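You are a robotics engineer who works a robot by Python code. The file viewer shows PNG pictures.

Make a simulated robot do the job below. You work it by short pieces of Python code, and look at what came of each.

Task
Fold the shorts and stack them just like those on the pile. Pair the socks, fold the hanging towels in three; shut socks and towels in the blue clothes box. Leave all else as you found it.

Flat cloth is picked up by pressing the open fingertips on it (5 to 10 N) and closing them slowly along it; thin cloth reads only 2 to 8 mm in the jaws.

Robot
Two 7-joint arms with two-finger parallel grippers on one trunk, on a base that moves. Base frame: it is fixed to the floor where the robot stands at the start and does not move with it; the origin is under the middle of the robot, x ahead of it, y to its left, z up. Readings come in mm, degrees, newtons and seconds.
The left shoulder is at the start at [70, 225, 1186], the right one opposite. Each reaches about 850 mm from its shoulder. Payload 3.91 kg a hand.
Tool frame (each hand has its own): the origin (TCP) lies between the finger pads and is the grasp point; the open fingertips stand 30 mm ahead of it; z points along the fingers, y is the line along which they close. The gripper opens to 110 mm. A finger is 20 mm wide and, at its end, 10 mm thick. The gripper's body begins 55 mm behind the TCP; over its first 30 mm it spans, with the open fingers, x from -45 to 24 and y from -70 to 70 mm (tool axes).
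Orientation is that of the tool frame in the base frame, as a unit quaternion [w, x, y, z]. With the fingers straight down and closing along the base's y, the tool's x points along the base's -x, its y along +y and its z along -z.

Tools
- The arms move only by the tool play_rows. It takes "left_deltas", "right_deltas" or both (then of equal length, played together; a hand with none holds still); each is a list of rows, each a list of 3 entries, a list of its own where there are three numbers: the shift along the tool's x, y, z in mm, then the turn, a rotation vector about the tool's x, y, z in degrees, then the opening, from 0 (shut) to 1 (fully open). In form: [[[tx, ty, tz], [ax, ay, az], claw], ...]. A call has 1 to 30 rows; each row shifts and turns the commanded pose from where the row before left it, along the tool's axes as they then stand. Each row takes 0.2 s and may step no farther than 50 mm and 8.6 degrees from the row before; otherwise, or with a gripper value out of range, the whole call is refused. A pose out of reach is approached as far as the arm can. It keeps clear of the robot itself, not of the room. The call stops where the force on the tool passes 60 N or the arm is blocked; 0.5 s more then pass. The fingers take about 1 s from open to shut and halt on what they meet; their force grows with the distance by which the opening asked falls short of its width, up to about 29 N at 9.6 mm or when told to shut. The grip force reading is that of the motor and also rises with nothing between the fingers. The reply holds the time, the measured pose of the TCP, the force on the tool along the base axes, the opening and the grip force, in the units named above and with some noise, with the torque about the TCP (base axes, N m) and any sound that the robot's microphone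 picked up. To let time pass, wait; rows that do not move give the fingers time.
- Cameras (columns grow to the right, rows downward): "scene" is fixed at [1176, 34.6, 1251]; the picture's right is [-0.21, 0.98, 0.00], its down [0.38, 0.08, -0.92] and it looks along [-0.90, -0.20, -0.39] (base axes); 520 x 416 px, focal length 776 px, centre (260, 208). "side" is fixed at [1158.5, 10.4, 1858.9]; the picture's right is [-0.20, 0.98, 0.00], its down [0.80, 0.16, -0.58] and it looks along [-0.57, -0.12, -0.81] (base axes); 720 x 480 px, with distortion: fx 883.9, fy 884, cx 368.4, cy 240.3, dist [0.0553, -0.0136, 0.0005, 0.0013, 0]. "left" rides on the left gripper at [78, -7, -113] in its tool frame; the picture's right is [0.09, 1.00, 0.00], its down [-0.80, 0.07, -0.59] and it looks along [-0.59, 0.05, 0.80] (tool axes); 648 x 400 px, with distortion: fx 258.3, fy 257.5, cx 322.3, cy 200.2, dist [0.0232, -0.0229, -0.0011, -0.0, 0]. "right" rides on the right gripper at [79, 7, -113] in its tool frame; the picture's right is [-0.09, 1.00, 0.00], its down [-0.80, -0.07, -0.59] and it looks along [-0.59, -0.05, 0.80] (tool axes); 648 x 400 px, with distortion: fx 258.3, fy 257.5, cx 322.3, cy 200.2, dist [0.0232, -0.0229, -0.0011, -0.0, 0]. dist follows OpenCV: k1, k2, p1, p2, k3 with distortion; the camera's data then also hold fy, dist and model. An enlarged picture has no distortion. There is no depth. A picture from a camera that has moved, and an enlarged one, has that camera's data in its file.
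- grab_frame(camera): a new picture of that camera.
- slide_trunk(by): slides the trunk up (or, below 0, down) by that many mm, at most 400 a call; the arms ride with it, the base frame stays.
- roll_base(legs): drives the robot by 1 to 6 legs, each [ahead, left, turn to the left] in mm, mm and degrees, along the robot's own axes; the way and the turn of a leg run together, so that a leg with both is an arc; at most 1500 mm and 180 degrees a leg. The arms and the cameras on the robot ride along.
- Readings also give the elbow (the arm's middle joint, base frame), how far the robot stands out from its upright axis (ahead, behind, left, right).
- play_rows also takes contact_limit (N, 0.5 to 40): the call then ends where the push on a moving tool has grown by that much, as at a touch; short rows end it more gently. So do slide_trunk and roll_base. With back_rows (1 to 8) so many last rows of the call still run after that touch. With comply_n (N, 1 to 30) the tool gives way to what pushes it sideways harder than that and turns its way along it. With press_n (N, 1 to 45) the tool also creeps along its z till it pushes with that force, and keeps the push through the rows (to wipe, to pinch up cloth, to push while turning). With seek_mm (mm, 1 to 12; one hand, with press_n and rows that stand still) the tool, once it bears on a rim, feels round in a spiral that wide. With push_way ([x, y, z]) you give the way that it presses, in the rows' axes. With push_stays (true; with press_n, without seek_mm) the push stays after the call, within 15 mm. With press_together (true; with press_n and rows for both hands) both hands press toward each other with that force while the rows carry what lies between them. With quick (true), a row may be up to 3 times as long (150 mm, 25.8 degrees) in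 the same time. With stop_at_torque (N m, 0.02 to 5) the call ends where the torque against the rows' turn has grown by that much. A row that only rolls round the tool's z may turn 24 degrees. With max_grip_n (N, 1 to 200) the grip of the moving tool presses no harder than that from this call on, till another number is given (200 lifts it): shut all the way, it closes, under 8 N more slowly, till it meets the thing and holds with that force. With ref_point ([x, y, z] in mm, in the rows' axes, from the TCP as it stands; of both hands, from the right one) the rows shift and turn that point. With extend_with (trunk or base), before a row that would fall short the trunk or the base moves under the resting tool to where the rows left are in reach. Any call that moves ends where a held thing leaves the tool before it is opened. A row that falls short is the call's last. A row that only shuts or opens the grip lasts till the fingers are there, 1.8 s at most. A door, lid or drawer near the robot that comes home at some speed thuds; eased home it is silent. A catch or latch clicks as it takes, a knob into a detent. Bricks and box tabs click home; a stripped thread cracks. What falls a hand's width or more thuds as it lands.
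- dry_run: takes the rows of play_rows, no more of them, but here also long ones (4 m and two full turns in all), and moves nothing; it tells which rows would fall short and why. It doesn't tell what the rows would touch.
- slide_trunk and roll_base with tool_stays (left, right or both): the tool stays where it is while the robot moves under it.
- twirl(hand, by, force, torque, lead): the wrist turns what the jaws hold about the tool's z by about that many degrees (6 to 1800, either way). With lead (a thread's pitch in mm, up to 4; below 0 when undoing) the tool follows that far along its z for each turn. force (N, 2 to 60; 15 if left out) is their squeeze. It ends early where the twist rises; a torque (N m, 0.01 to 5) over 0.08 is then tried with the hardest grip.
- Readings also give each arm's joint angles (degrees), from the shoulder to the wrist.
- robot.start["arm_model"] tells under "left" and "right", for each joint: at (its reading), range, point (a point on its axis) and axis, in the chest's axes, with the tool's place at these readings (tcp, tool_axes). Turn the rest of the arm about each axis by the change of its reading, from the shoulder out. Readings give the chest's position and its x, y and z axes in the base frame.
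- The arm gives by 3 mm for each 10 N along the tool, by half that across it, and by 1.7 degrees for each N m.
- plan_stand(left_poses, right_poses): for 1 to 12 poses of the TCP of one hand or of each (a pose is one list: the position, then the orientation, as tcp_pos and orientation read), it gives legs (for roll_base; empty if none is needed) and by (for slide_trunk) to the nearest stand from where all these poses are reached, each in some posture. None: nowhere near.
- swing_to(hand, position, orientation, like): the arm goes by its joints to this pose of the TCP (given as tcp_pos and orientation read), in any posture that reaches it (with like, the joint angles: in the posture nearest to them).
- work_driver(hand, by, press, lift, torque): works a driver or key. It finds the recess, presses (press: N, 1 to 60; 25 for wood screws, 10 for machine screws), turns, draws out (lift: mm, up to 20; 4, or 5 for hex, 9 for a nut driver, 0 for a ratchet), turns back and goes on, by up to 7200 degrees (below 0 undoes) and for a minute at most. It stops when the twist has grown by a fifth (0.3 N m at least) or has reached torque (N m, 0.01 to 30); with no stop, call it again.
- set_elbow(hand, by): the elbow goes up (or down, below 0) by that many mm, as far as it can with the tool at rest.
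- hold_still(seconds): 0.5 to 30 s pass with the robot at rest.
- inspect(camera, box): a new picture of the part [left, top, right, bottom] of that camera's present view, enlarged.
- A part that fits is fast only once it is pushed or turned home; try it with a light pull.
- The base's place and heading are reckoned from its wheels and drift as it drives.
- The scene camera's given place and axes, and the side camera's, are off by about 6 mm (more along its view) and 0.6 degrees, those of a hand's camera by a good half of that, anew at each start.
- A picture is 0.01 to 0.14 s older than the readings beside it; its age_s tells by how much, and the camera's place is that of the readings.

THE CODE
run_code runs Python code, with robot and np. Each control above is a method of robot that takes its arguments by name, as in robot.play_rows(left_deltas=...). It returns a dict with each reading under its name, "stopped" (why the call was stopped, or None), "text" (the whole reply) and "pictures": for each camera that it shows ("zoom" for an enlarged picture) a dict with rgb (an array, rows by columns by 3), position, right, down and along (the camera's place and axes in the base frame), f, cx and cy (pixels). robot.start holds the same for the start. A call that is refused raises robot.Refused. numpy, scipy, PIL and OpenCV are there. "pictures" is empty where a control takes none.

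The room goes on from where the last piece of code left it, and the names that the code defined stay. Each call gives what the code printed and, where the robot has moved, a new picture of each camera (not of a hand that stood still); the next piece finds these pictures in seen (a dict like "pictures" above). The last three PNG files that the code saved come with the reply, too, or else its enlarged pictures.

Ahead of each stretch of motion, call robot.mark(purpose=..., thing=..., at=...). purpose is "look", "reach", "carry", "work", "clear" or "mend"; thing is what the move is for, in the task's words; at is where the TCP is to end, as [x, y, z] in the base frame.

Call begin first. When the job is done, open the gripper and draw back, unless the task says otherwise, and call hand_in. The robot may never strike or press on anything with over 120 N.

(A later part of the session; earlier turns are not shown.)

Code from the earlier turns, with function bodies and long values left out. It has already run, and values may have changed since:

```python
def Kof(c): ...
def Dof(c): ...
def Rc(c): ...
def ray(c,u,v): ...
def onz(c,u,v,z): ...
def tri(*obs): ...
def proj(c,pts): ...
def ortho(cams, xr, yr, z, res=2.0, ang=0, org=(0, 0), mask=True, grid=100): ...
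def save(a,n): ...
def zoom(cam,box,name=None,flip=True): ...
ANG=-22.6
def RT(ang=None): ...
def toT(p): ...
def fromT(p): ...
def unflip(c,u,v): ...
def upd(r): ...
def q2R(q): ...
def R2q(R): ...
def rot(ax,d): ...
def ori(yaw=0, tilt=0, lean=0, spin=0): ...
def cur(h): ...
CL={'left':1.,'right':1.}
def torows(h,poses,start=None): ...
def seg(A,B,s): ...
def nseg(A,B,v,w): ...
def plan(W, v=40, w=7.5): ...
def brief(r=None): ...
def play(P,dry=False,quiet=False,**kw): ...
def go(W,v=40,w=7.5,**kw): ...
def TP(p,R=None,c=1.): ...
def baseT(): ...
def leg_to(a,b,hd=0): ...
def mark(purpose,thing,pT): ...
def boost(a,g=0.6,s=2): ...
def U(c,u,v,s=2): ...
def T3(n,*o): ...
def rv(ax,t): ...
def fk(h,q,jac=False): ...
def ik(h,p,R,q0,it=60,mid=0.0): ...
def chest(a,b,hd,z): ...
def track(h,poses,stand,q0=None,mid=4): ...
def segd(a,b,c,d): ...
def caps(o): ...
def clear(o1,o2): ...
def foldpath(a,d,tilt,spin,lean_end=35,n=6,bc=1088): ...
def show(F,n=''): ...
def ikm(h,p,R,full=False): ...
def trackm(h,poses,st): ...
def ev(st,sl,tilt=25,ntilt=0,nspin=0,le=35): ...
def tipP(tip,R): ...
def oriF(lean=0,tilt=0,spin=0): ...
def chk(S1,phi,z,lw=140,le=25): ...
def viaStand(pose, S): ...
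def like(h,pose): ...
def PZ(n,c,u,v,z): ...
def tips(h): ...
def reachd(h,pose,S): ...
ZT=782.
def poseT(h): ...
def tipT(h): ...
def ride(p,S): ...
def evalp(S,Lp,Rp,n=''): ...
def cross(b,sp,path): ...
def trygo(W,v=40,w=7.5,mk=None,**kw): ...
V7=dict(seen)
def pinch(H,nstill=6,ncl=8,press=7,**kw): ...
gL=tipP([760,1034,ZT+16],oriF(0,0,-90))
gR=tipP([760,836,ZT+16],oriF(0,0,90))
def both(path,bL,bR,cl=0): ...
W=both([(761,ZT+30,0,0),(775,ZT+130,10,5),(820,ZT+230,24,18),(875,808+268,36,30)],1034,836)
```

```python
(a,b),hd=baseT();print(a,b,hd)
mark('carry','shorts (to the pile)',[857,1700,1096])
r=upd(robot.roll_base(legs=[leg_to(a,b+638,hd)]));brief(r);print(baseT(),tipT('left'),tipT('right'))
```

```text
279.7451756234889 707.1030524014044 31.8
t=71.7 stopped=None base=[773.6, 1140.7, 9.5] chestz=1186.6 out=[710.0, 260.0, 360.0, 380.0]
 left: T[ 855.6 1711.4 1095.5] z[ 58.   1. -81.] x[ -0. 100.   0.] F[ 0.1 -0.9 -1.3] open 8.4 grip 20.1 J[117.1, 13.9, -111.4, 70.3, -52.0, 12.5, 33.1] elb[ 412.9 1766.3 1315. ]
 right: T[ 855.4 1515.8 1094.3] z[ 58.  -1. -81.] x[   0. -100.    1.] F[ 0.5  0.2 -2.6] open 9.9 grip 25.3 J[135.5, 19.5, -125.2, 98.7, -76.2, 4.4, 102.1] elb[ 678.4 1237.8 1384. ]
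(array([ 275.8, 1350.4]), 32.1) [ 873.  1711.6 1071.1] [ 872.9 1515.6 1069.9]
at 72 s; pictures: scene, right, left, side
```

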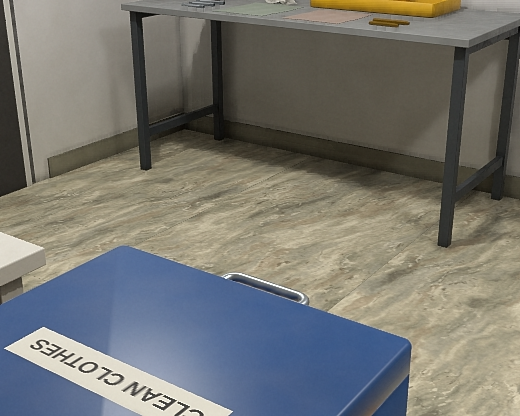

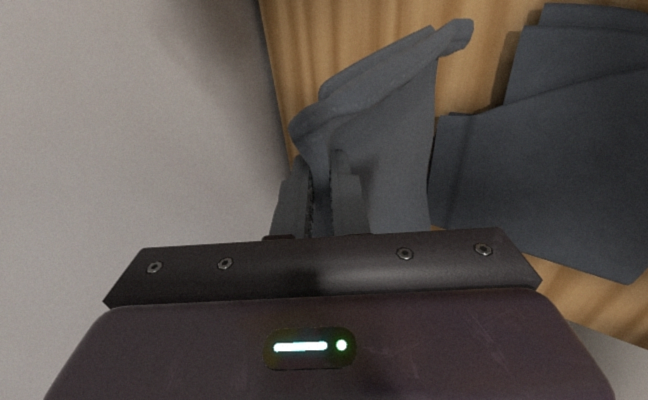

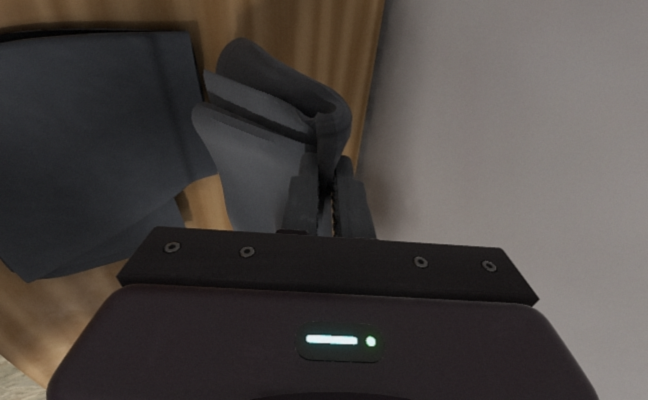

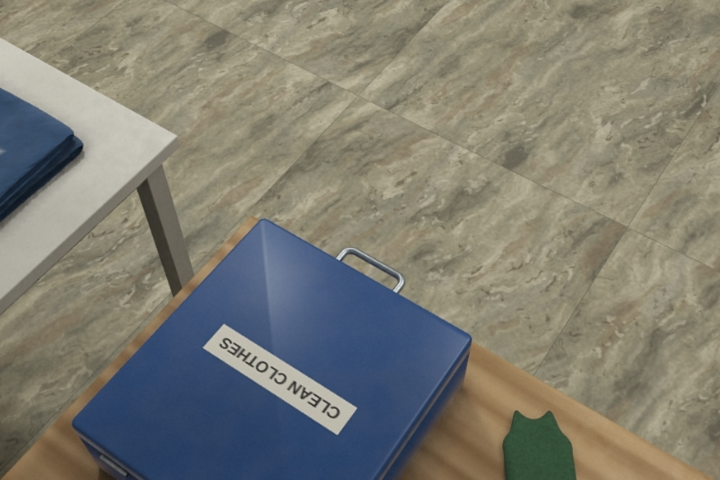

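```python
V8=dict(seen)
save(np.hstack([boost(ortho([V8['left']],(550,1000),(1400,1820),808,.7,ang=ANG,grid=50),s=1),boost(ortho([V8['right']],(550,1000),(1400,1820),808,.7,ang=ANG,grid=50),s=1)]),'o.png')
T3('pile waist R',(V8['left'],218,172),(V8['right'],438,117))
T3('pile hem R',(V8['left'],190,231),(V8['right'],523,26))
for n,c,u,v,z in[('waist fold end',V8['left'],232,38,835),('lower hem in',V8['left'],196,71,892),('upper hem in',V8['left'],190,108,892),('hem out',V8['right'],468,20,892),('hem out2',V8['right'],433,24,892)]: PZ(n,c,u,v,z)
```

```text
pile waist R [ 871.7 1567.6  808.9] [1.4 1.4]
pile hem R [ 808.4 1465.9  805.9] [4.2 4.2]
waist fold end [ 908.1 1752.2  835. ]
lower hem in [ 849.5 1729.7  892. ]
upper hem in [ 837.3 1695.7  892. ]
hem out [ 840.9 1453.8  892. ]
hem out2 [ 870.  1455.4  892. ]
at 72 s; pictures: o.png
```

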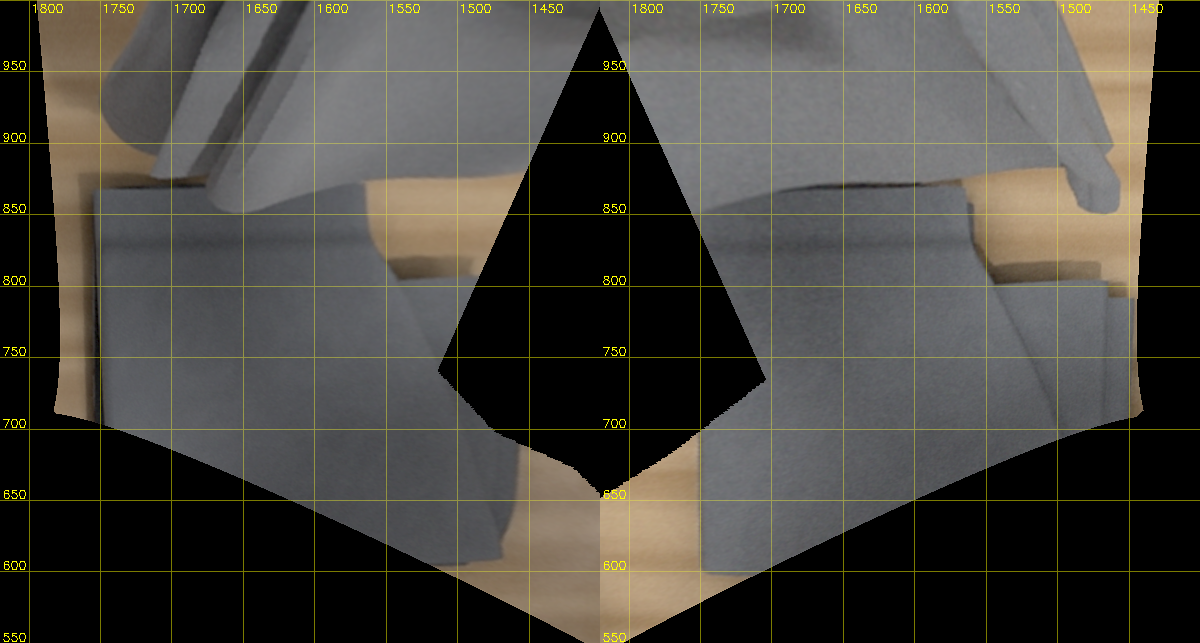

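```python
ZP=808
W=both([(890,ZP+212,40,0),(872,ZP+172,40,0),(820,ZP+160,40,0),(775,ZP+138,40,0)],1712,1514)
r=trygo(W,v=[18,15,15,15],mk=('carry','shorts (drape onto the pile)'))
```

```text
15 rows: every row is in reach
t=76.4 stopped=None base=[773.7, 1140.8, 9.5] chestz=1186.0 out=[630.0, 260.0, 460.0, 320.0]
 left: T[ 755.  1711.8  968.5] z[ 64.   0. -77.] x[ -0. 100.   0.] F[ 0.7 -2.6 -0.2] open 8.4 grip 20.0 J[109.0, 34.5, -116.4, 102.5, -38.9, -11.5, 34.4] elb[ 342.8 1841.1 1262.1]
 right: T[ 754.8 1514.1  969.1] z[ 65.  -0. -76.] x[  -0. -100.    0.] F[ 0.9  0.3 -1.5] open 9.9 grip 25.1 J[126.5, 6.8, -127.5, 115.2, -74.8, -8.8, 133.2] elb[ 675.5 1312.4 1355. ]
  > left joints allow a turn about the tool's z of: [220.0, -160.0]
  > right joints allow a turn about the tool's z of: [40.0, -200.0]
at 77 s; pictures: scene, right, left, side
```

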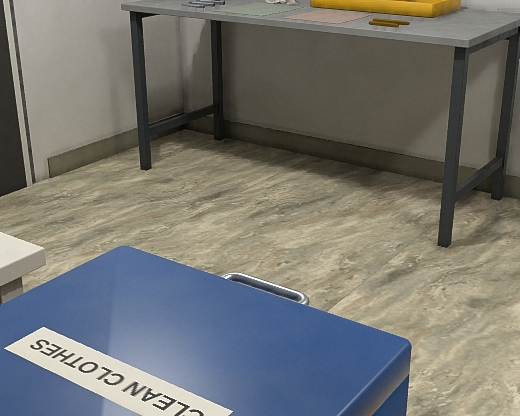

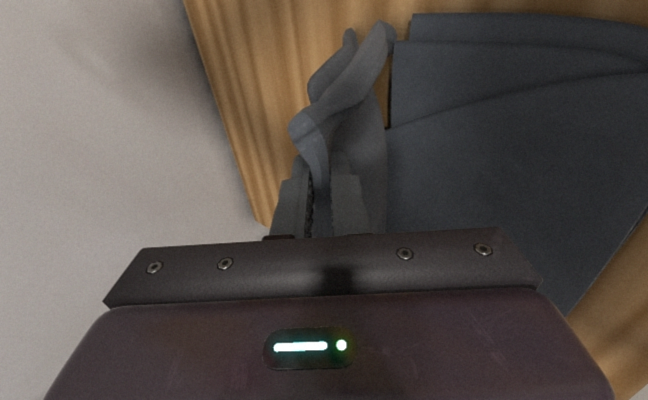

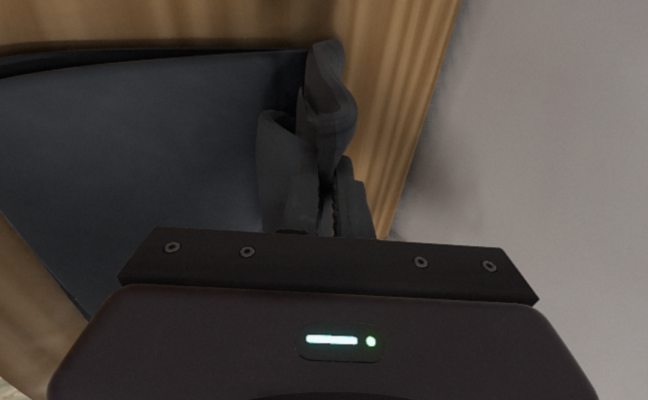

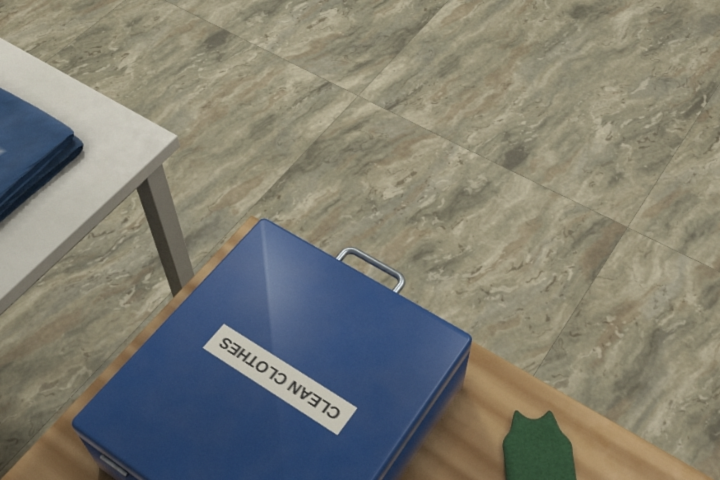

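```python
save(boost(zoom('left',[220,20,400,235])['rgb'],.5),'z1.png');save(boost(zoom('right',[260,5,440,235])['rgb'],.5),'z2.png')
PZ('pile FR',seen['right'],645,72,808)
```

```text
pile FR [ 637.9 1478.6  808. ]
at 81 s; pictures: z1.png, z2.png
```

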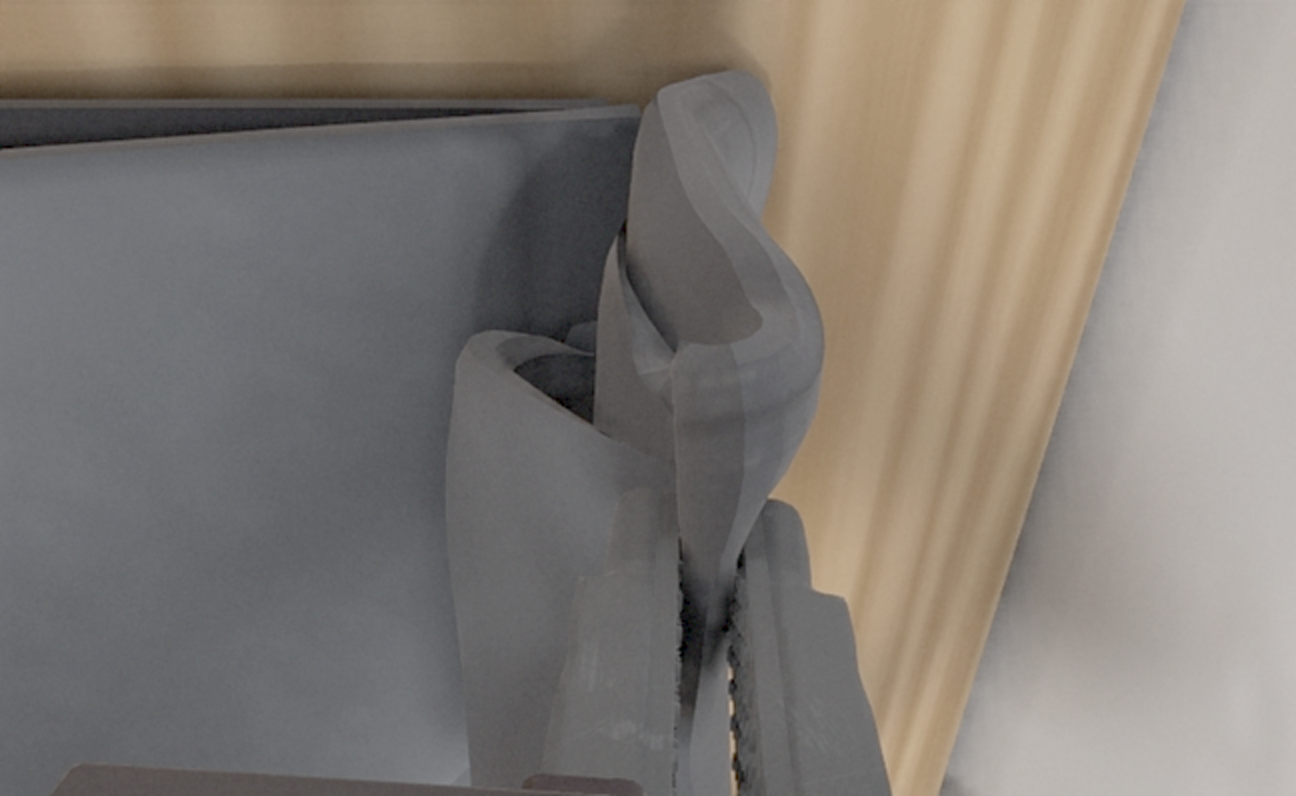

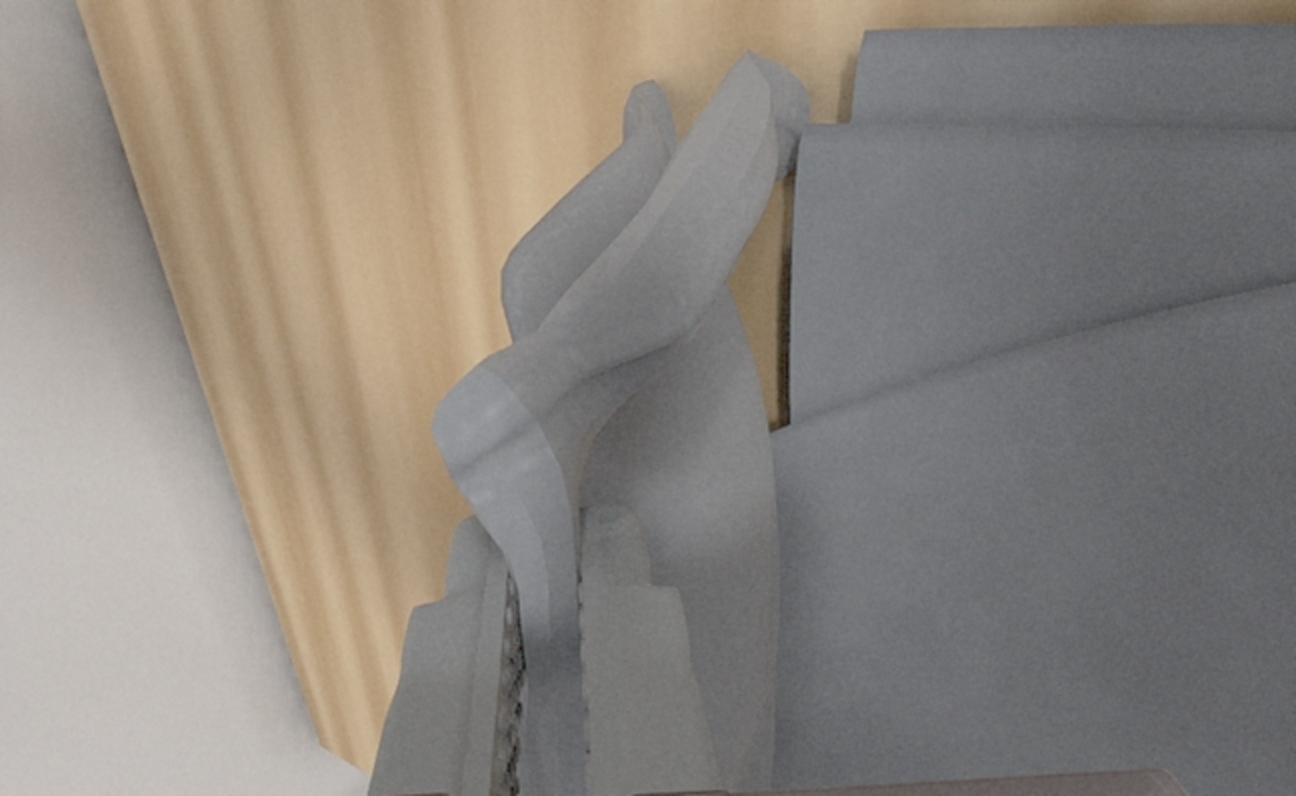

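```python
lay=[(775,ZP+138,40),(725,ZP+100,40),(680,ZP+58,40),(650,ZP+32,42),(636,ZP+20,43),(600,ZP+24,32)]
(a,b),hd=baseT()
for S in[(a,b,hd,1186),(240,1320,32,1186),(230,1300,32,1186),(250,1290,35,1186),(220,1330,30,1186)]:
    N=track('left',cross(1712,-90,lay),S,mid=0);F=track('right',cross(1514,90,lay),S,mid=2)
    print(np.round(S),[round(o['P'][3][1]) for o in N],[round(o['e']) for o in N],[round(o['e']) for o in F],F[-2]['q'],round(min(clear(x,y) for x,y in zip(N,F))))
```

```text
[ 276. 1351.   32. 1186.] [1840, 1857, 1869, 1876, 1878, 1877] [0, 0, 0, 0, 0, 0] [0, 0, 0, 0, 0, 0] [ 106.8  -21.1 -128.8  111.6  -83.8  -13.9  164.4] 98
[ 240 1320   32 1186] [1801, 1821, 1835, 1842, 1845, 1844] [0, 0, 0, 0, 0, 0] [0, 0, 0, 0, 0, 0] [ 104.6  -16.5 -128.9  103.9  -82.8  -16.9  153.4] 98
[ 230 1300   32 1186] [1781, 1801, 1815, 1822, 1825, 1824] [0, 0, 0, 0, 0, 0] [0, 0, 0, 0, 0, 0] [ 103.3  -16.2 -128.3   98.8  -82.6  -17.3  148.7] 98
[ 250 1290   35 1186] [1772, 1792, 1804, 1811, 1813, 1812] [0, 0, 0, 0, 0, 0] [0, 0, 0, 0, 0, 0] [ 104.1  -18.  -128.7   99.7  -83.3  -14.2  153.2] 98
[ 220 1330   30 1186] [1805, 1827, 1841, 1850, 1854, 1852] [0, 0, 0, 0, 0, 0] [0, 0, 0, 0, 0, 0] [ 104.   -13.7 -128.8  103.6  -82.1  -20.   149.3] 98
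at 81 s; pictures: none, as the robot has not moved
```

```python
mark('carry','shorts (drape onto the pile)',poseT('left')[0])
r=upd(robot.roll_base(legs=[leg_to(235,1310,32)],tool_stays='both'));brief(r);print(baseT(),tipT('left'),tipT('right'))
W=both([(725,ZP+102,40,0),(682,ZP+62,40,0),(652,ZP+36,42,0),(637,ZP+24,43,0)],1712,1514)
if 'cut short' not in r['text']: r=trygo(W,v=[18,16,14,10],mk=('carry','shorts (drape onto the pile)'));print(tipT('left'),tipT('right'))
```

```text
t=83.4 stopped=None base=[720.4, 1116.8, 9.4] chestz=1186.0 out=[680.0, 260.0, 440.0, 300.0]
 left: T[ 753.8 1711.5  968.1] z[ 64.  -0. -77.] x[ -0. 100.  -0.] F[ 0.8 -1.2 -0.9] open 8.4 grip 19.9 J[107.2, 31.1, -117.1, 89.9, -36.4, -4.5, 28.9] elb[ 318.8 1792.1 1256. ]
 right: T[ 754.1 1514.   968.3] z[ 64.  -0. -76.] x[   0. -100.    0.] F[ 0.2  1.6 -1.2] open 9.9 grip 25.1 J[123.1, 4.4, -129.1, 101.9, -72.0, -7.8, 123.6] elb[ 636.5 1286.4 1340. ]
(array([ 235.9, 1307.9]), 32.0) [ 773.  1711.5  945.1] [ 773.4 1514.   945.4]
13 rows: every row is in reach
t=87.7 stopped=None base=[720.5, 1116.9, 9.4] chestz=1185.6 out=[570.0, 260.0, 540.0, 290.0]
 left: T[ 616.1 1711.5  854.2] z[ 68.  -0. -73.] x[ -0. 100.  -0.] F[ 0.4 -1.2 -0.8] open 8.4 grip 20.0 J[94.4, 54.1, -123.5, 112.5, -18.4, -22.3, 11.5] elb[ 211.9 1835.4 1189. ]
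 right: T[ 616.3 1514.1  854. ] z[ 68.  -0. -73.] x[   0. -100.    0.] F[ 1.4  2.1 -1.1] open 9.9 grip 24.1 J[107.4, -17.7, -129.4, 103.2, -80.7, -14.5, 152.5] elb[ 587.7 1390.6 1258. ]
  > left joints allow a turn about the tool's z of: [190.0, -170.0]
  > right joints allow a turn about the tool's z of: [20.0, -20.0]
[ 636.6 1711.4  832.3] [ 636.7 1514.1  832. ]
at 88 s; pictures: scene, right, left, side
```

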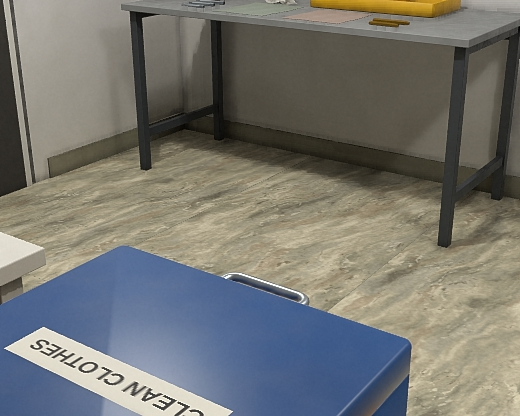

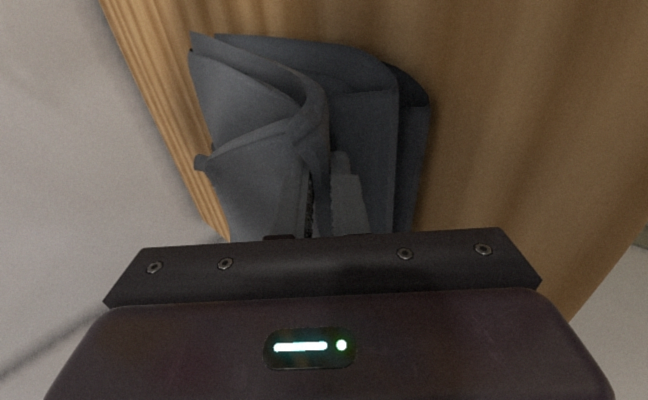

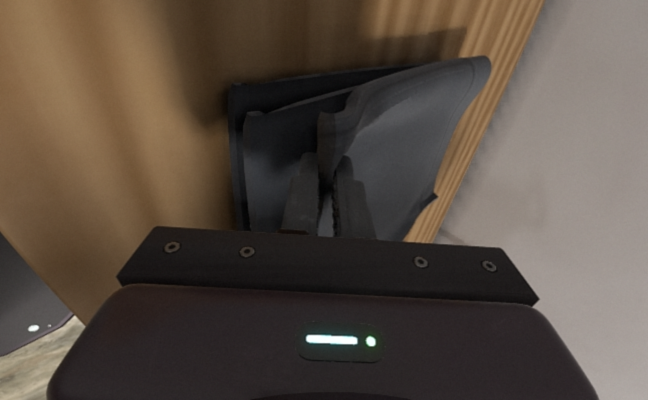

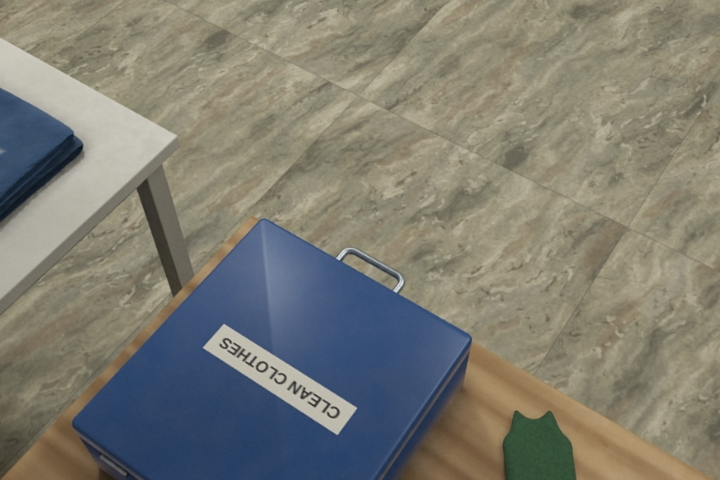

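```python
V9=dict(seen)
save(boost(zoom('left',[210,35,510,240])['rgb'],.5),'z1.png');save(boost(zoom('right',[170,20,450,240])['rgb'],.5),'z2.png')
T3('waist outer',(V9['left'],438,196),(V9['right'],194,162))
PZ('waist fold',V9['left'],490,62,835);PZ('hem out',V9['right'],191,33,815);PZ('pile hem',V9['right'],216,35,805);PZ('pile FL',V9['left'],243,114,808);PZ('pile FR',V9['right'],398,90,808)
```

```text
waist outer [ 880.7 1585.4  833.8] [1.8 1.8]
waist fold [ 859.6 1761.1  835. ]
hem out [ 800.7 1443.3  815. ]
pile hem [ 776.9 1446.3  805. ]
pile FL [ 599.5 1741.7  808. ]
pile FR [ 602.7 1472.4  808. ]
at 88 s; pictures: z1.png, z2.png
```

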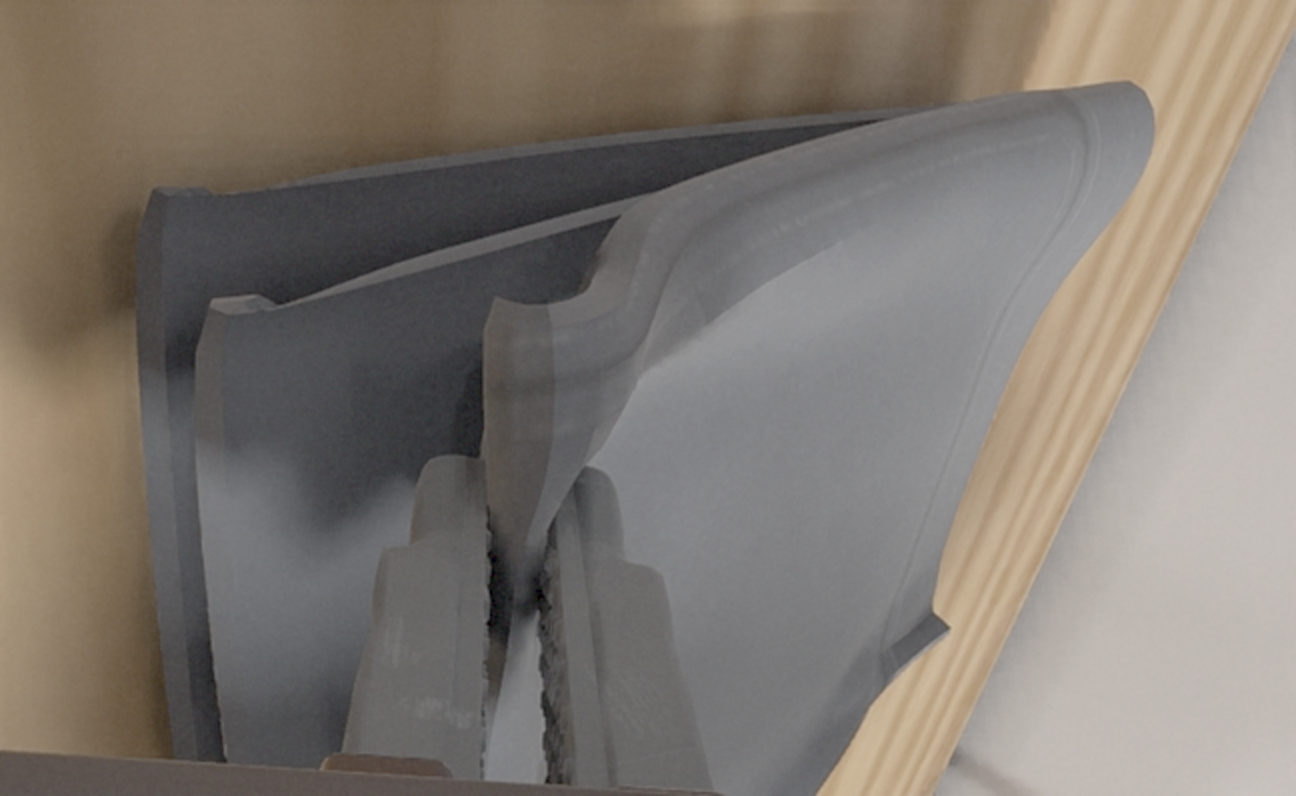

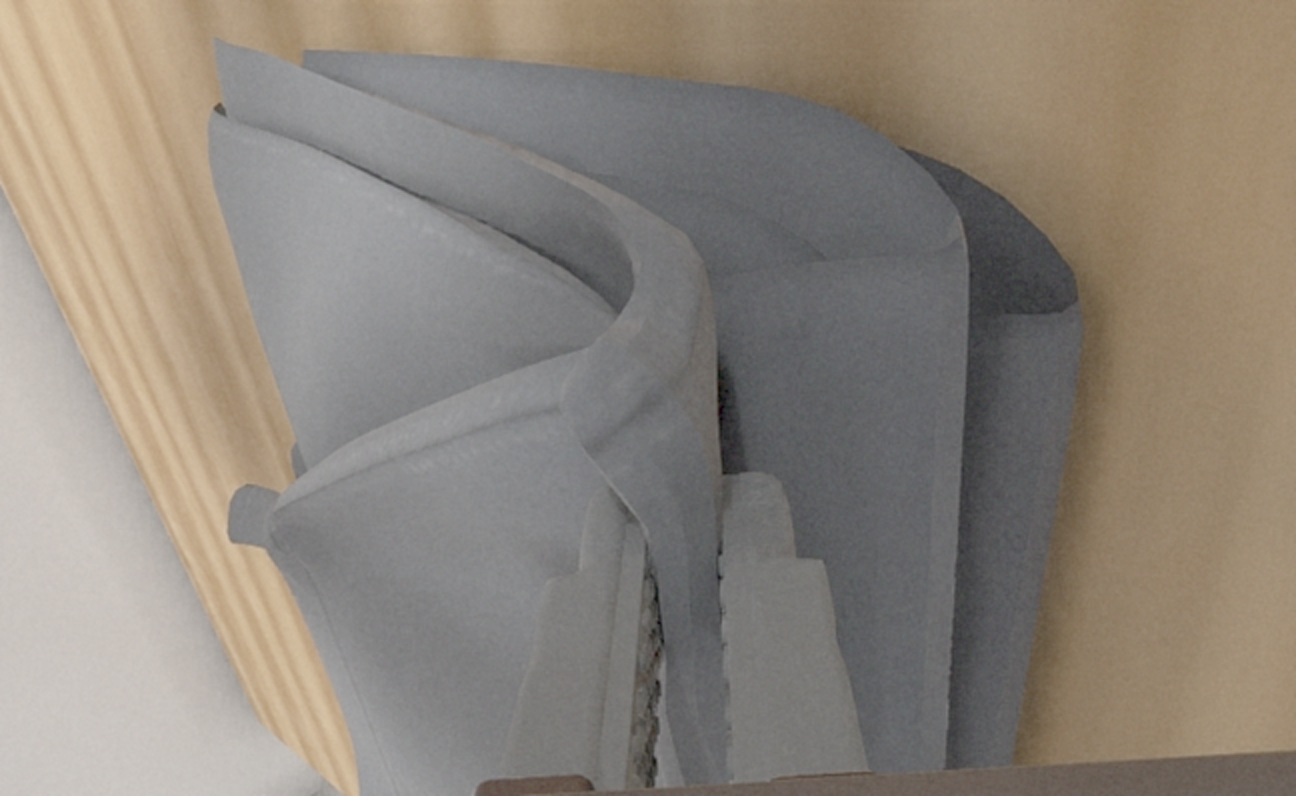

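```python
W=both([(635,ZP+28,42,0,.2),(632,ZP+31,40,0,.34),(600,ZP+48,30,0,.36),(590,ZP+100,18,0,.4)],1712,1514)
W['left'].append(TP(*tipP([640,1740,ZP+200],oriF(0,10,-60)),.55));W['right'].append(TP(*tipP([680,1430,ZP+200],oriF(0,10,75)),.55))
r=trygo(W,v=[3,3,12,25,35],mk=('clear','shorts'))
```

```text
15 rows: every row is in reach
t=91.2 stopped=None base=[720.5, 1116.9, 9.4] chestz=1185.9 out=[620.0, 260.0, 440.0, 440.0]
 left: T[ 635.7 1738.9 1038.1] z[ 17.   1. -99.] x[-49.  87.  -8.] F[ 0.8  0.6 -1.4] open 60.3 grip 0.1 J[120.8, 30.8, -114.9, 87.9, -73.3, 22.0, 55.0] elb[ 299.5 1778.7 1316. ]
 right: T[ 673.8 1429.3 1037.8] z[ 18.   0. -98.] x[-25. -97.  -5.] F[ 0.1  0.2 -0.4] open 60.9 grip 0.1 J[135.2, 30.4, -118.6, 118.7, -73.1, 21.9, 129.4] elb[ 651.3 1144.2 1369. ]
  > left joints allow a turn about the tool's z of: [240.0, -120.0]
  > right joints allow a turn about the tool's z of: [40.0, -310.0]
at 91 s; pictures: scene, right, left, side
```

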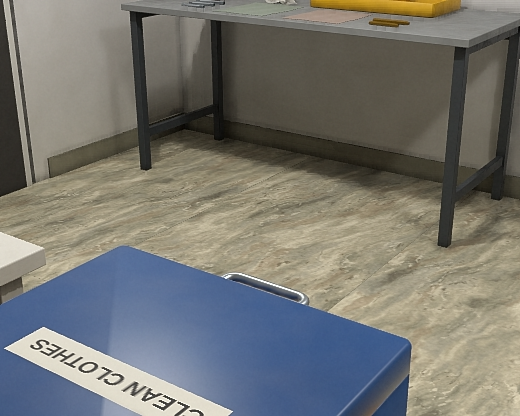

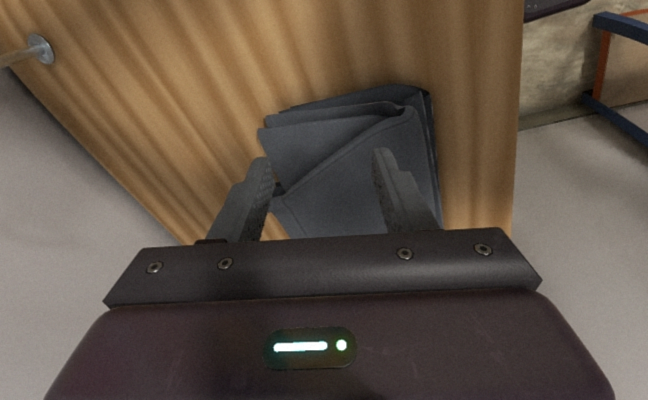

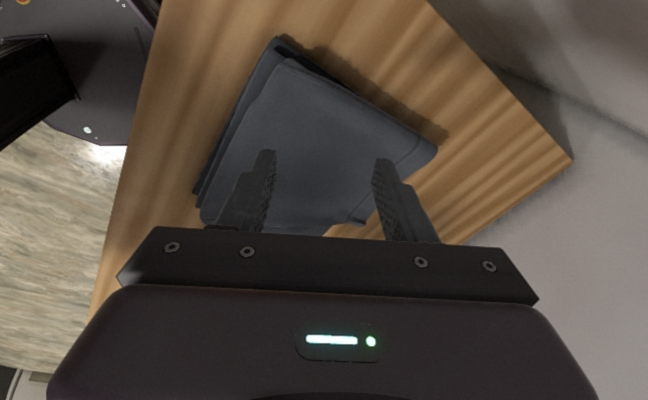

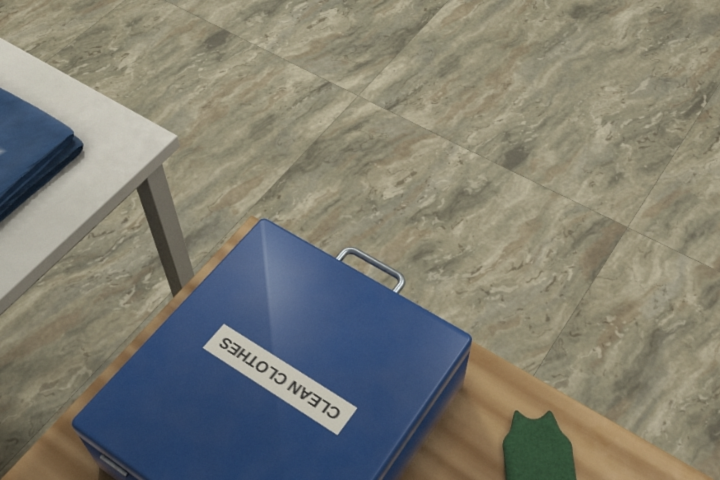

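```python
V10=dict(seen)
save(boost(zoom('left',[180,20,460,240])['rgb'],.55),'z1.png');save(boost(zoom('right',[230,70,460,245])['rgb'],.55),'z2.png')
save(np.hstack([boost(ortho([V10['left']],(550,950),(1400,1820),828,.7,ang=ANG,grid=50),s=1),boost(ortho([V10['right']],(550,950),(1400,1820),828,.7,ang=ANG,grid=50),s=1)]),'o.png')
```

```text
at 91 s; pictures: z1.png, z2.png, o.png
```

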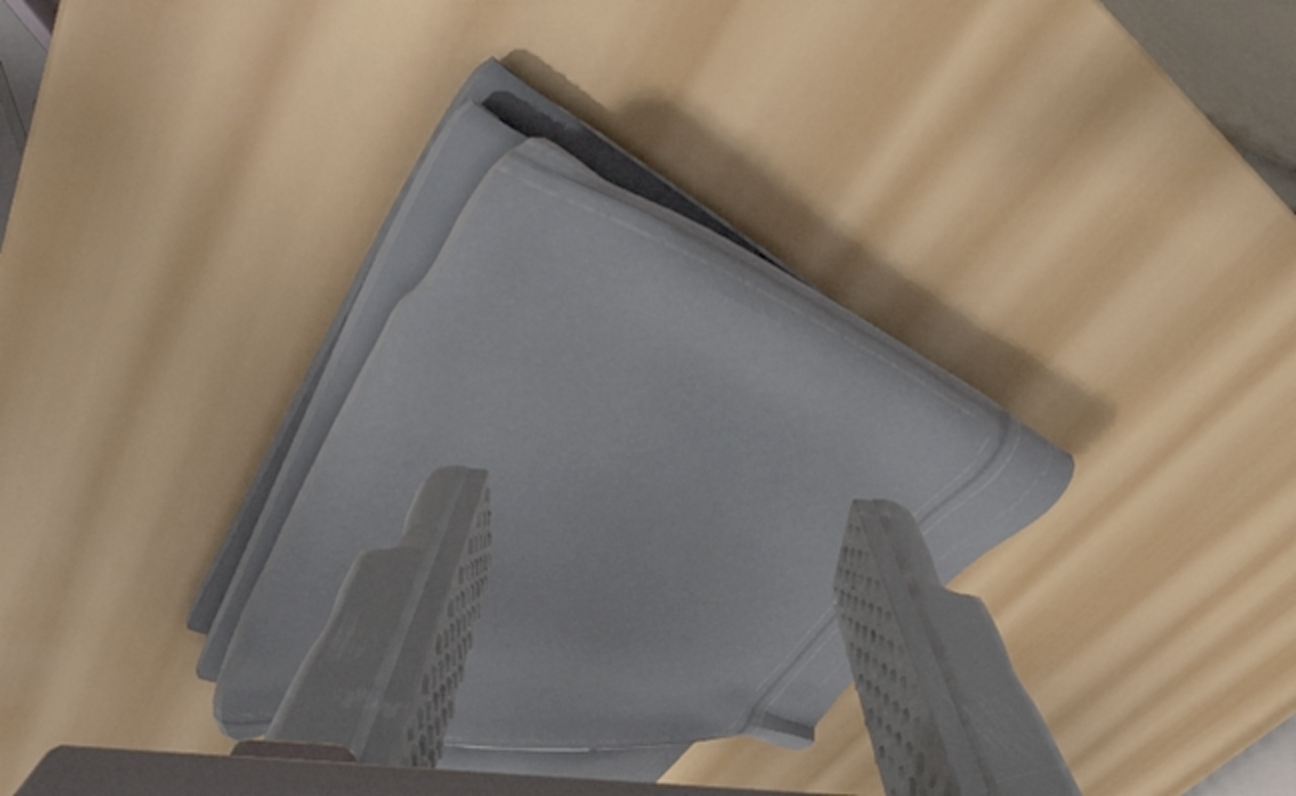

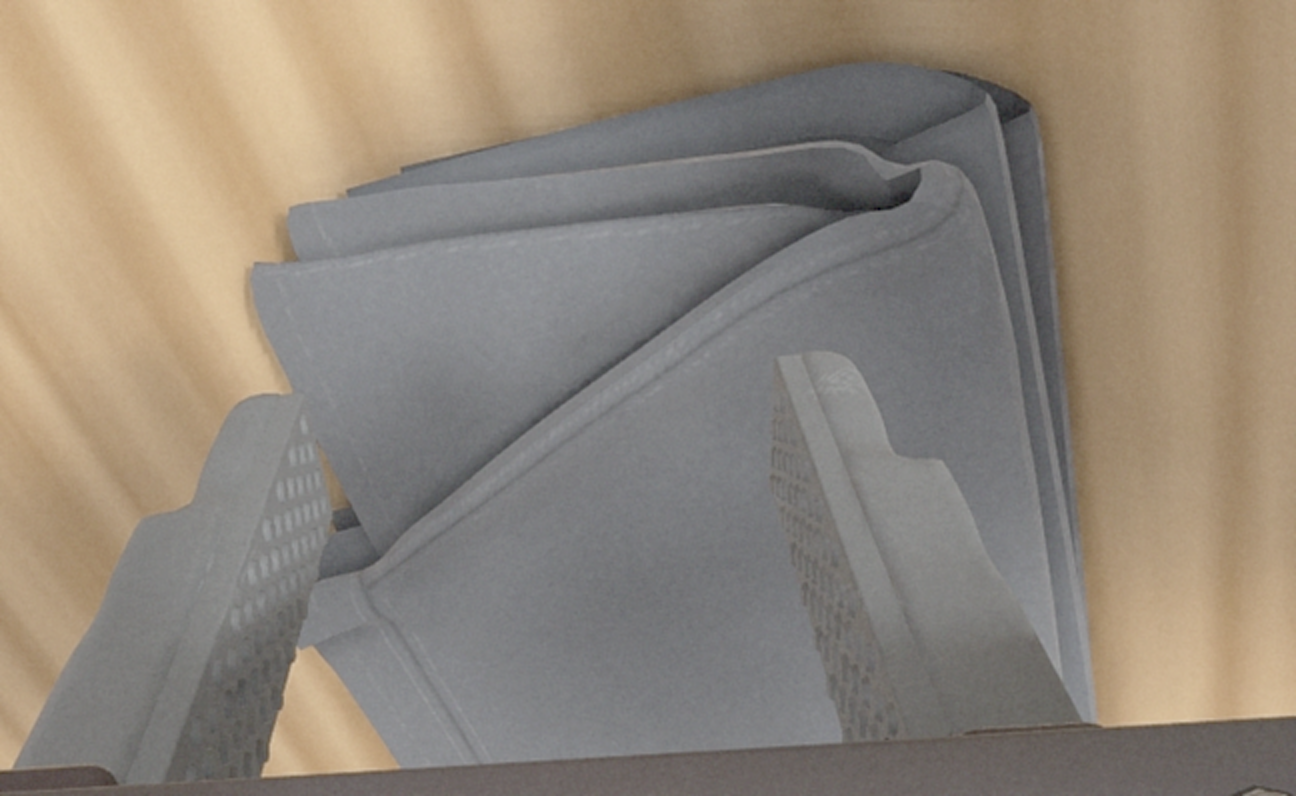

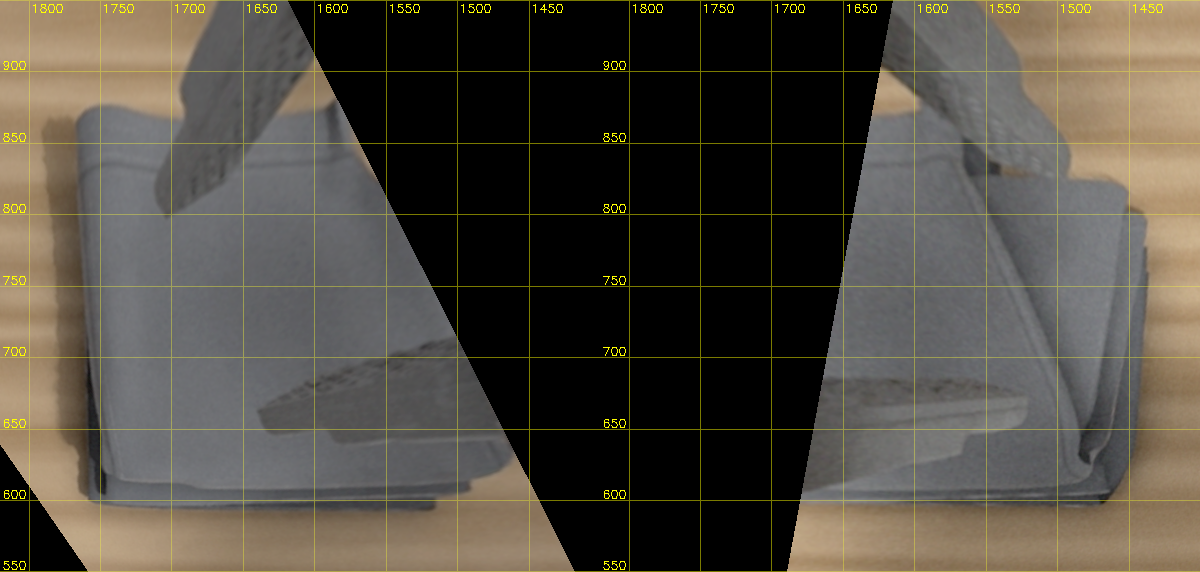

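```python
S3=(270,540,-8)
print(ride(tipT('left'),S3),ride(tipT('right'),S3))
mark('reach','socks',ride(poseT('left')[0],S3))
r=upd(robot.roll_base(legs=[leg_to(*S3)]));brief(r);print(baseT())
```

```text
[ 857.3  610.  1008.5] [ 687.6  348.  1008.3]
t=96.0 stopped=None base=[454.5, 383.4, -30.8] chestz=1186.0 out=[620.0, 260.0, 440.0, 440.0]
 left: T[ 856.8  595.9 1037.9] z[ 14. -11. -98.] x[19. 98. -8.] F[ 0.6 -0.5 -1. ] open 60.3 grip 0.1 J[120.8, 31.3, -114.7, 88.5, -72.9, 21.6, 55.1] elb[ 625.8  846.5 1315. ]
 right: T[ 685.7  335.  1037.5] z[ 14. -12. -98.] x[-82. -57.  -5.] F[ 0.1  1.8 -1. ] open 60.9 grip 0.1 J[135.1, 30.3, -118.6, 118.7, -73.1, 21.8, 129.5] elb[ 484.   133.2 1369. ]
(array([272.3, 528.6]), -8.2)
at 96 s; pictures: scene, right, left, side
```

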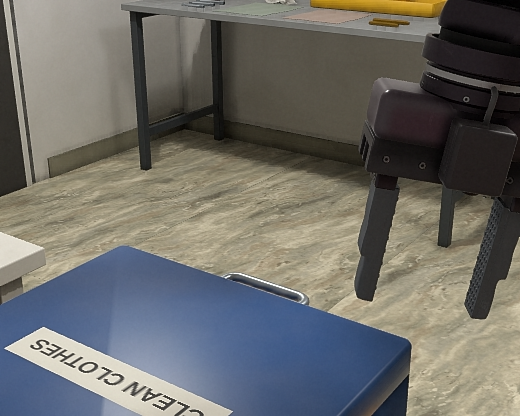

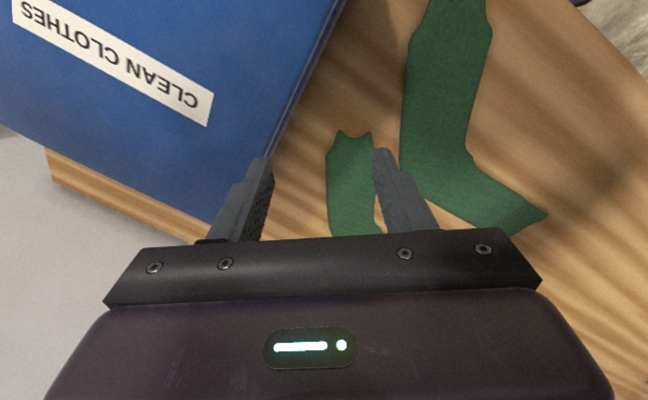

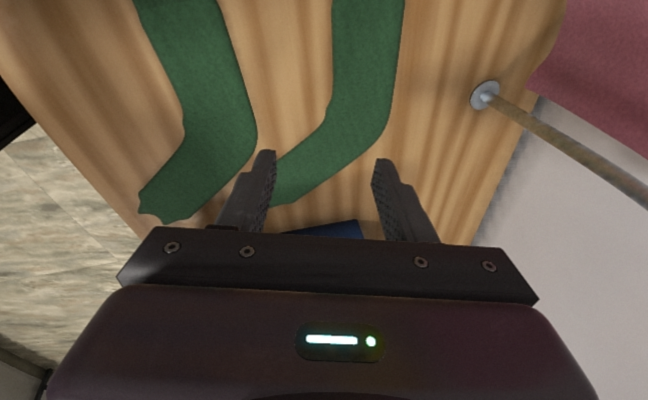

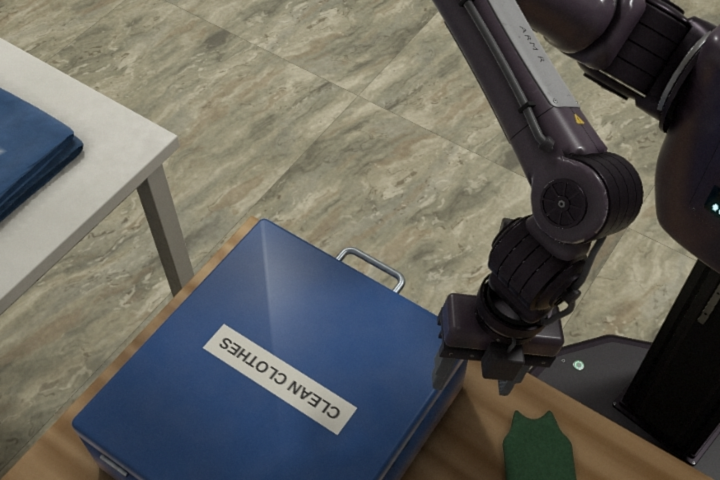

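```python
V11=dict(seen)
save(np.hstack([ortho([V11['left']],(480,1040),(240,780),785,.85,ang=ANG,grid=50),ortho([V11['right']],(480,1040),(240,780),785,.85,ang=ANG,grid=50)]),'o.png')
save(boost(zoom('right',[290,100,420,240])['rgb'],.7),'z1.png')
```

```text
at 96 s; pictures: o.png, z1.png
```

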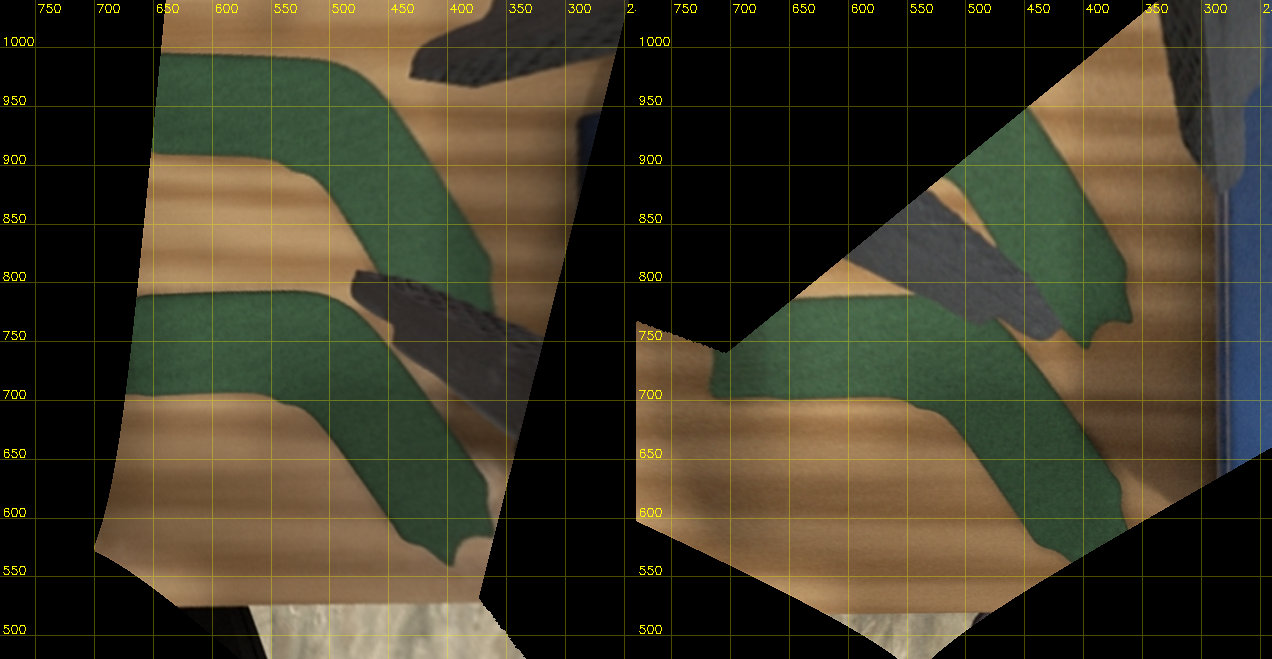

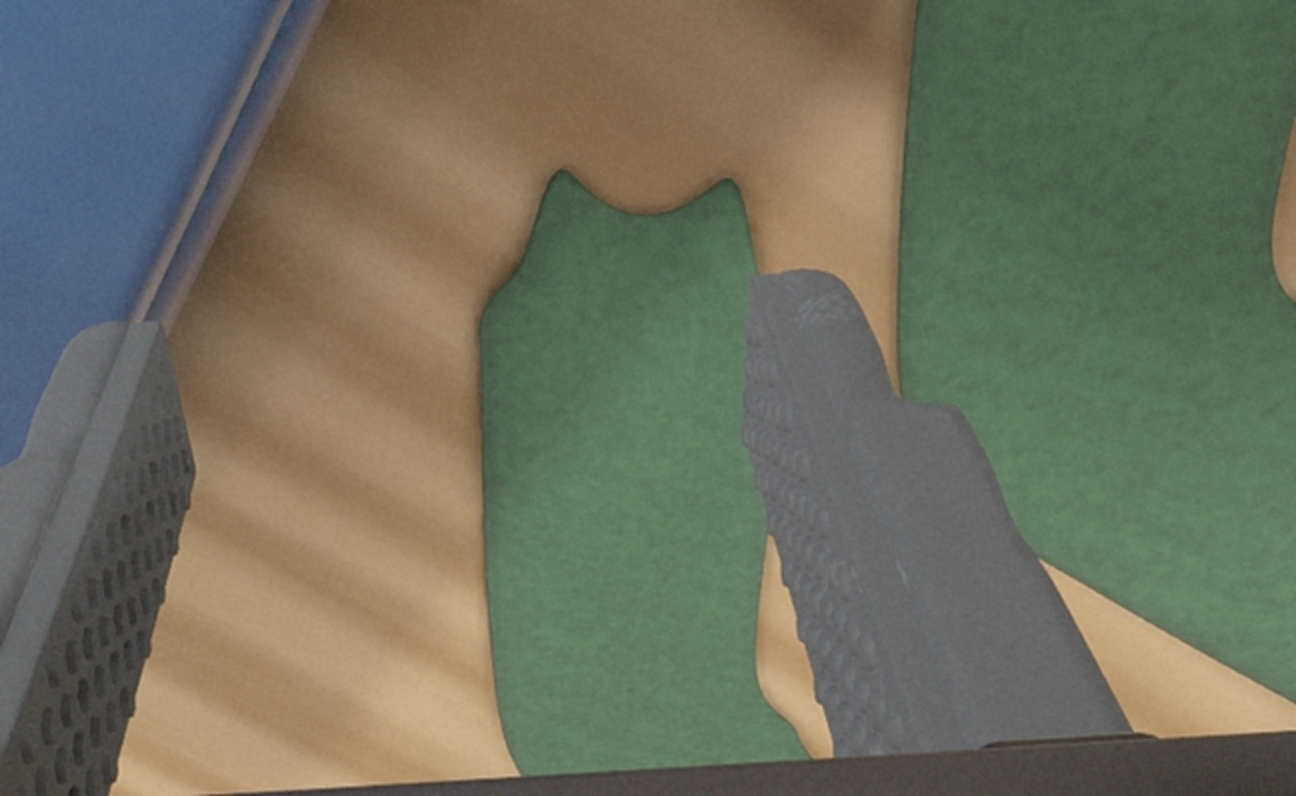

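```python
fd=np.array([0.84,0.55,0]);toeF=np.array([755,379,0.])
gR=toeF+fd*42
W={'left':[TP(*tipP([925,670,ZT+85],oriF(0,0,0)),.36)],'right':[TP(*tipP([gR[0]-5,gR[1]+5,ZT+85],oriF(0,0,123)),.36)]}
r=trygo(W,mk=('reach','socks (cuff and toe of the far sock)'))
```

```text
14 rows: every row is in reach
t=99.6 stopped=None base=[454.4, 383.3, -30.8] chestz=1185.6 out=[680.0, 260.0, 410.0, 320.0]
 left: T[925.6 670.9 896.6] z[   0.    0. -100.] x[-100.   -0.    0.] F[ 0.7 -1.  -0.5] open 39.4 grip 0.0 J[99.2, 23.4, -116.8, 56.0, -75.0, 19.7, 131.6] elb[ 668.   802.3 1222. ]
 right: T[785.4 408.1 896.7] z[   0.   -0. -100.] x[ 55. -84.   0.] F[-1.   0.7 -1.1] open 40.0 grip 0.1 J[112.9, 8.1, -128.5, 85.4, -56.5, 24.9, 35.7] elb[ 583.8  229.  1291. ]
  > left joints allow a turn about the tool's z of: [320.0, -40.0]
  > right joints allow a turn about the tool's z of: [150.0, -220.0]
at 100 s; pictures: scene, right, left, side
```

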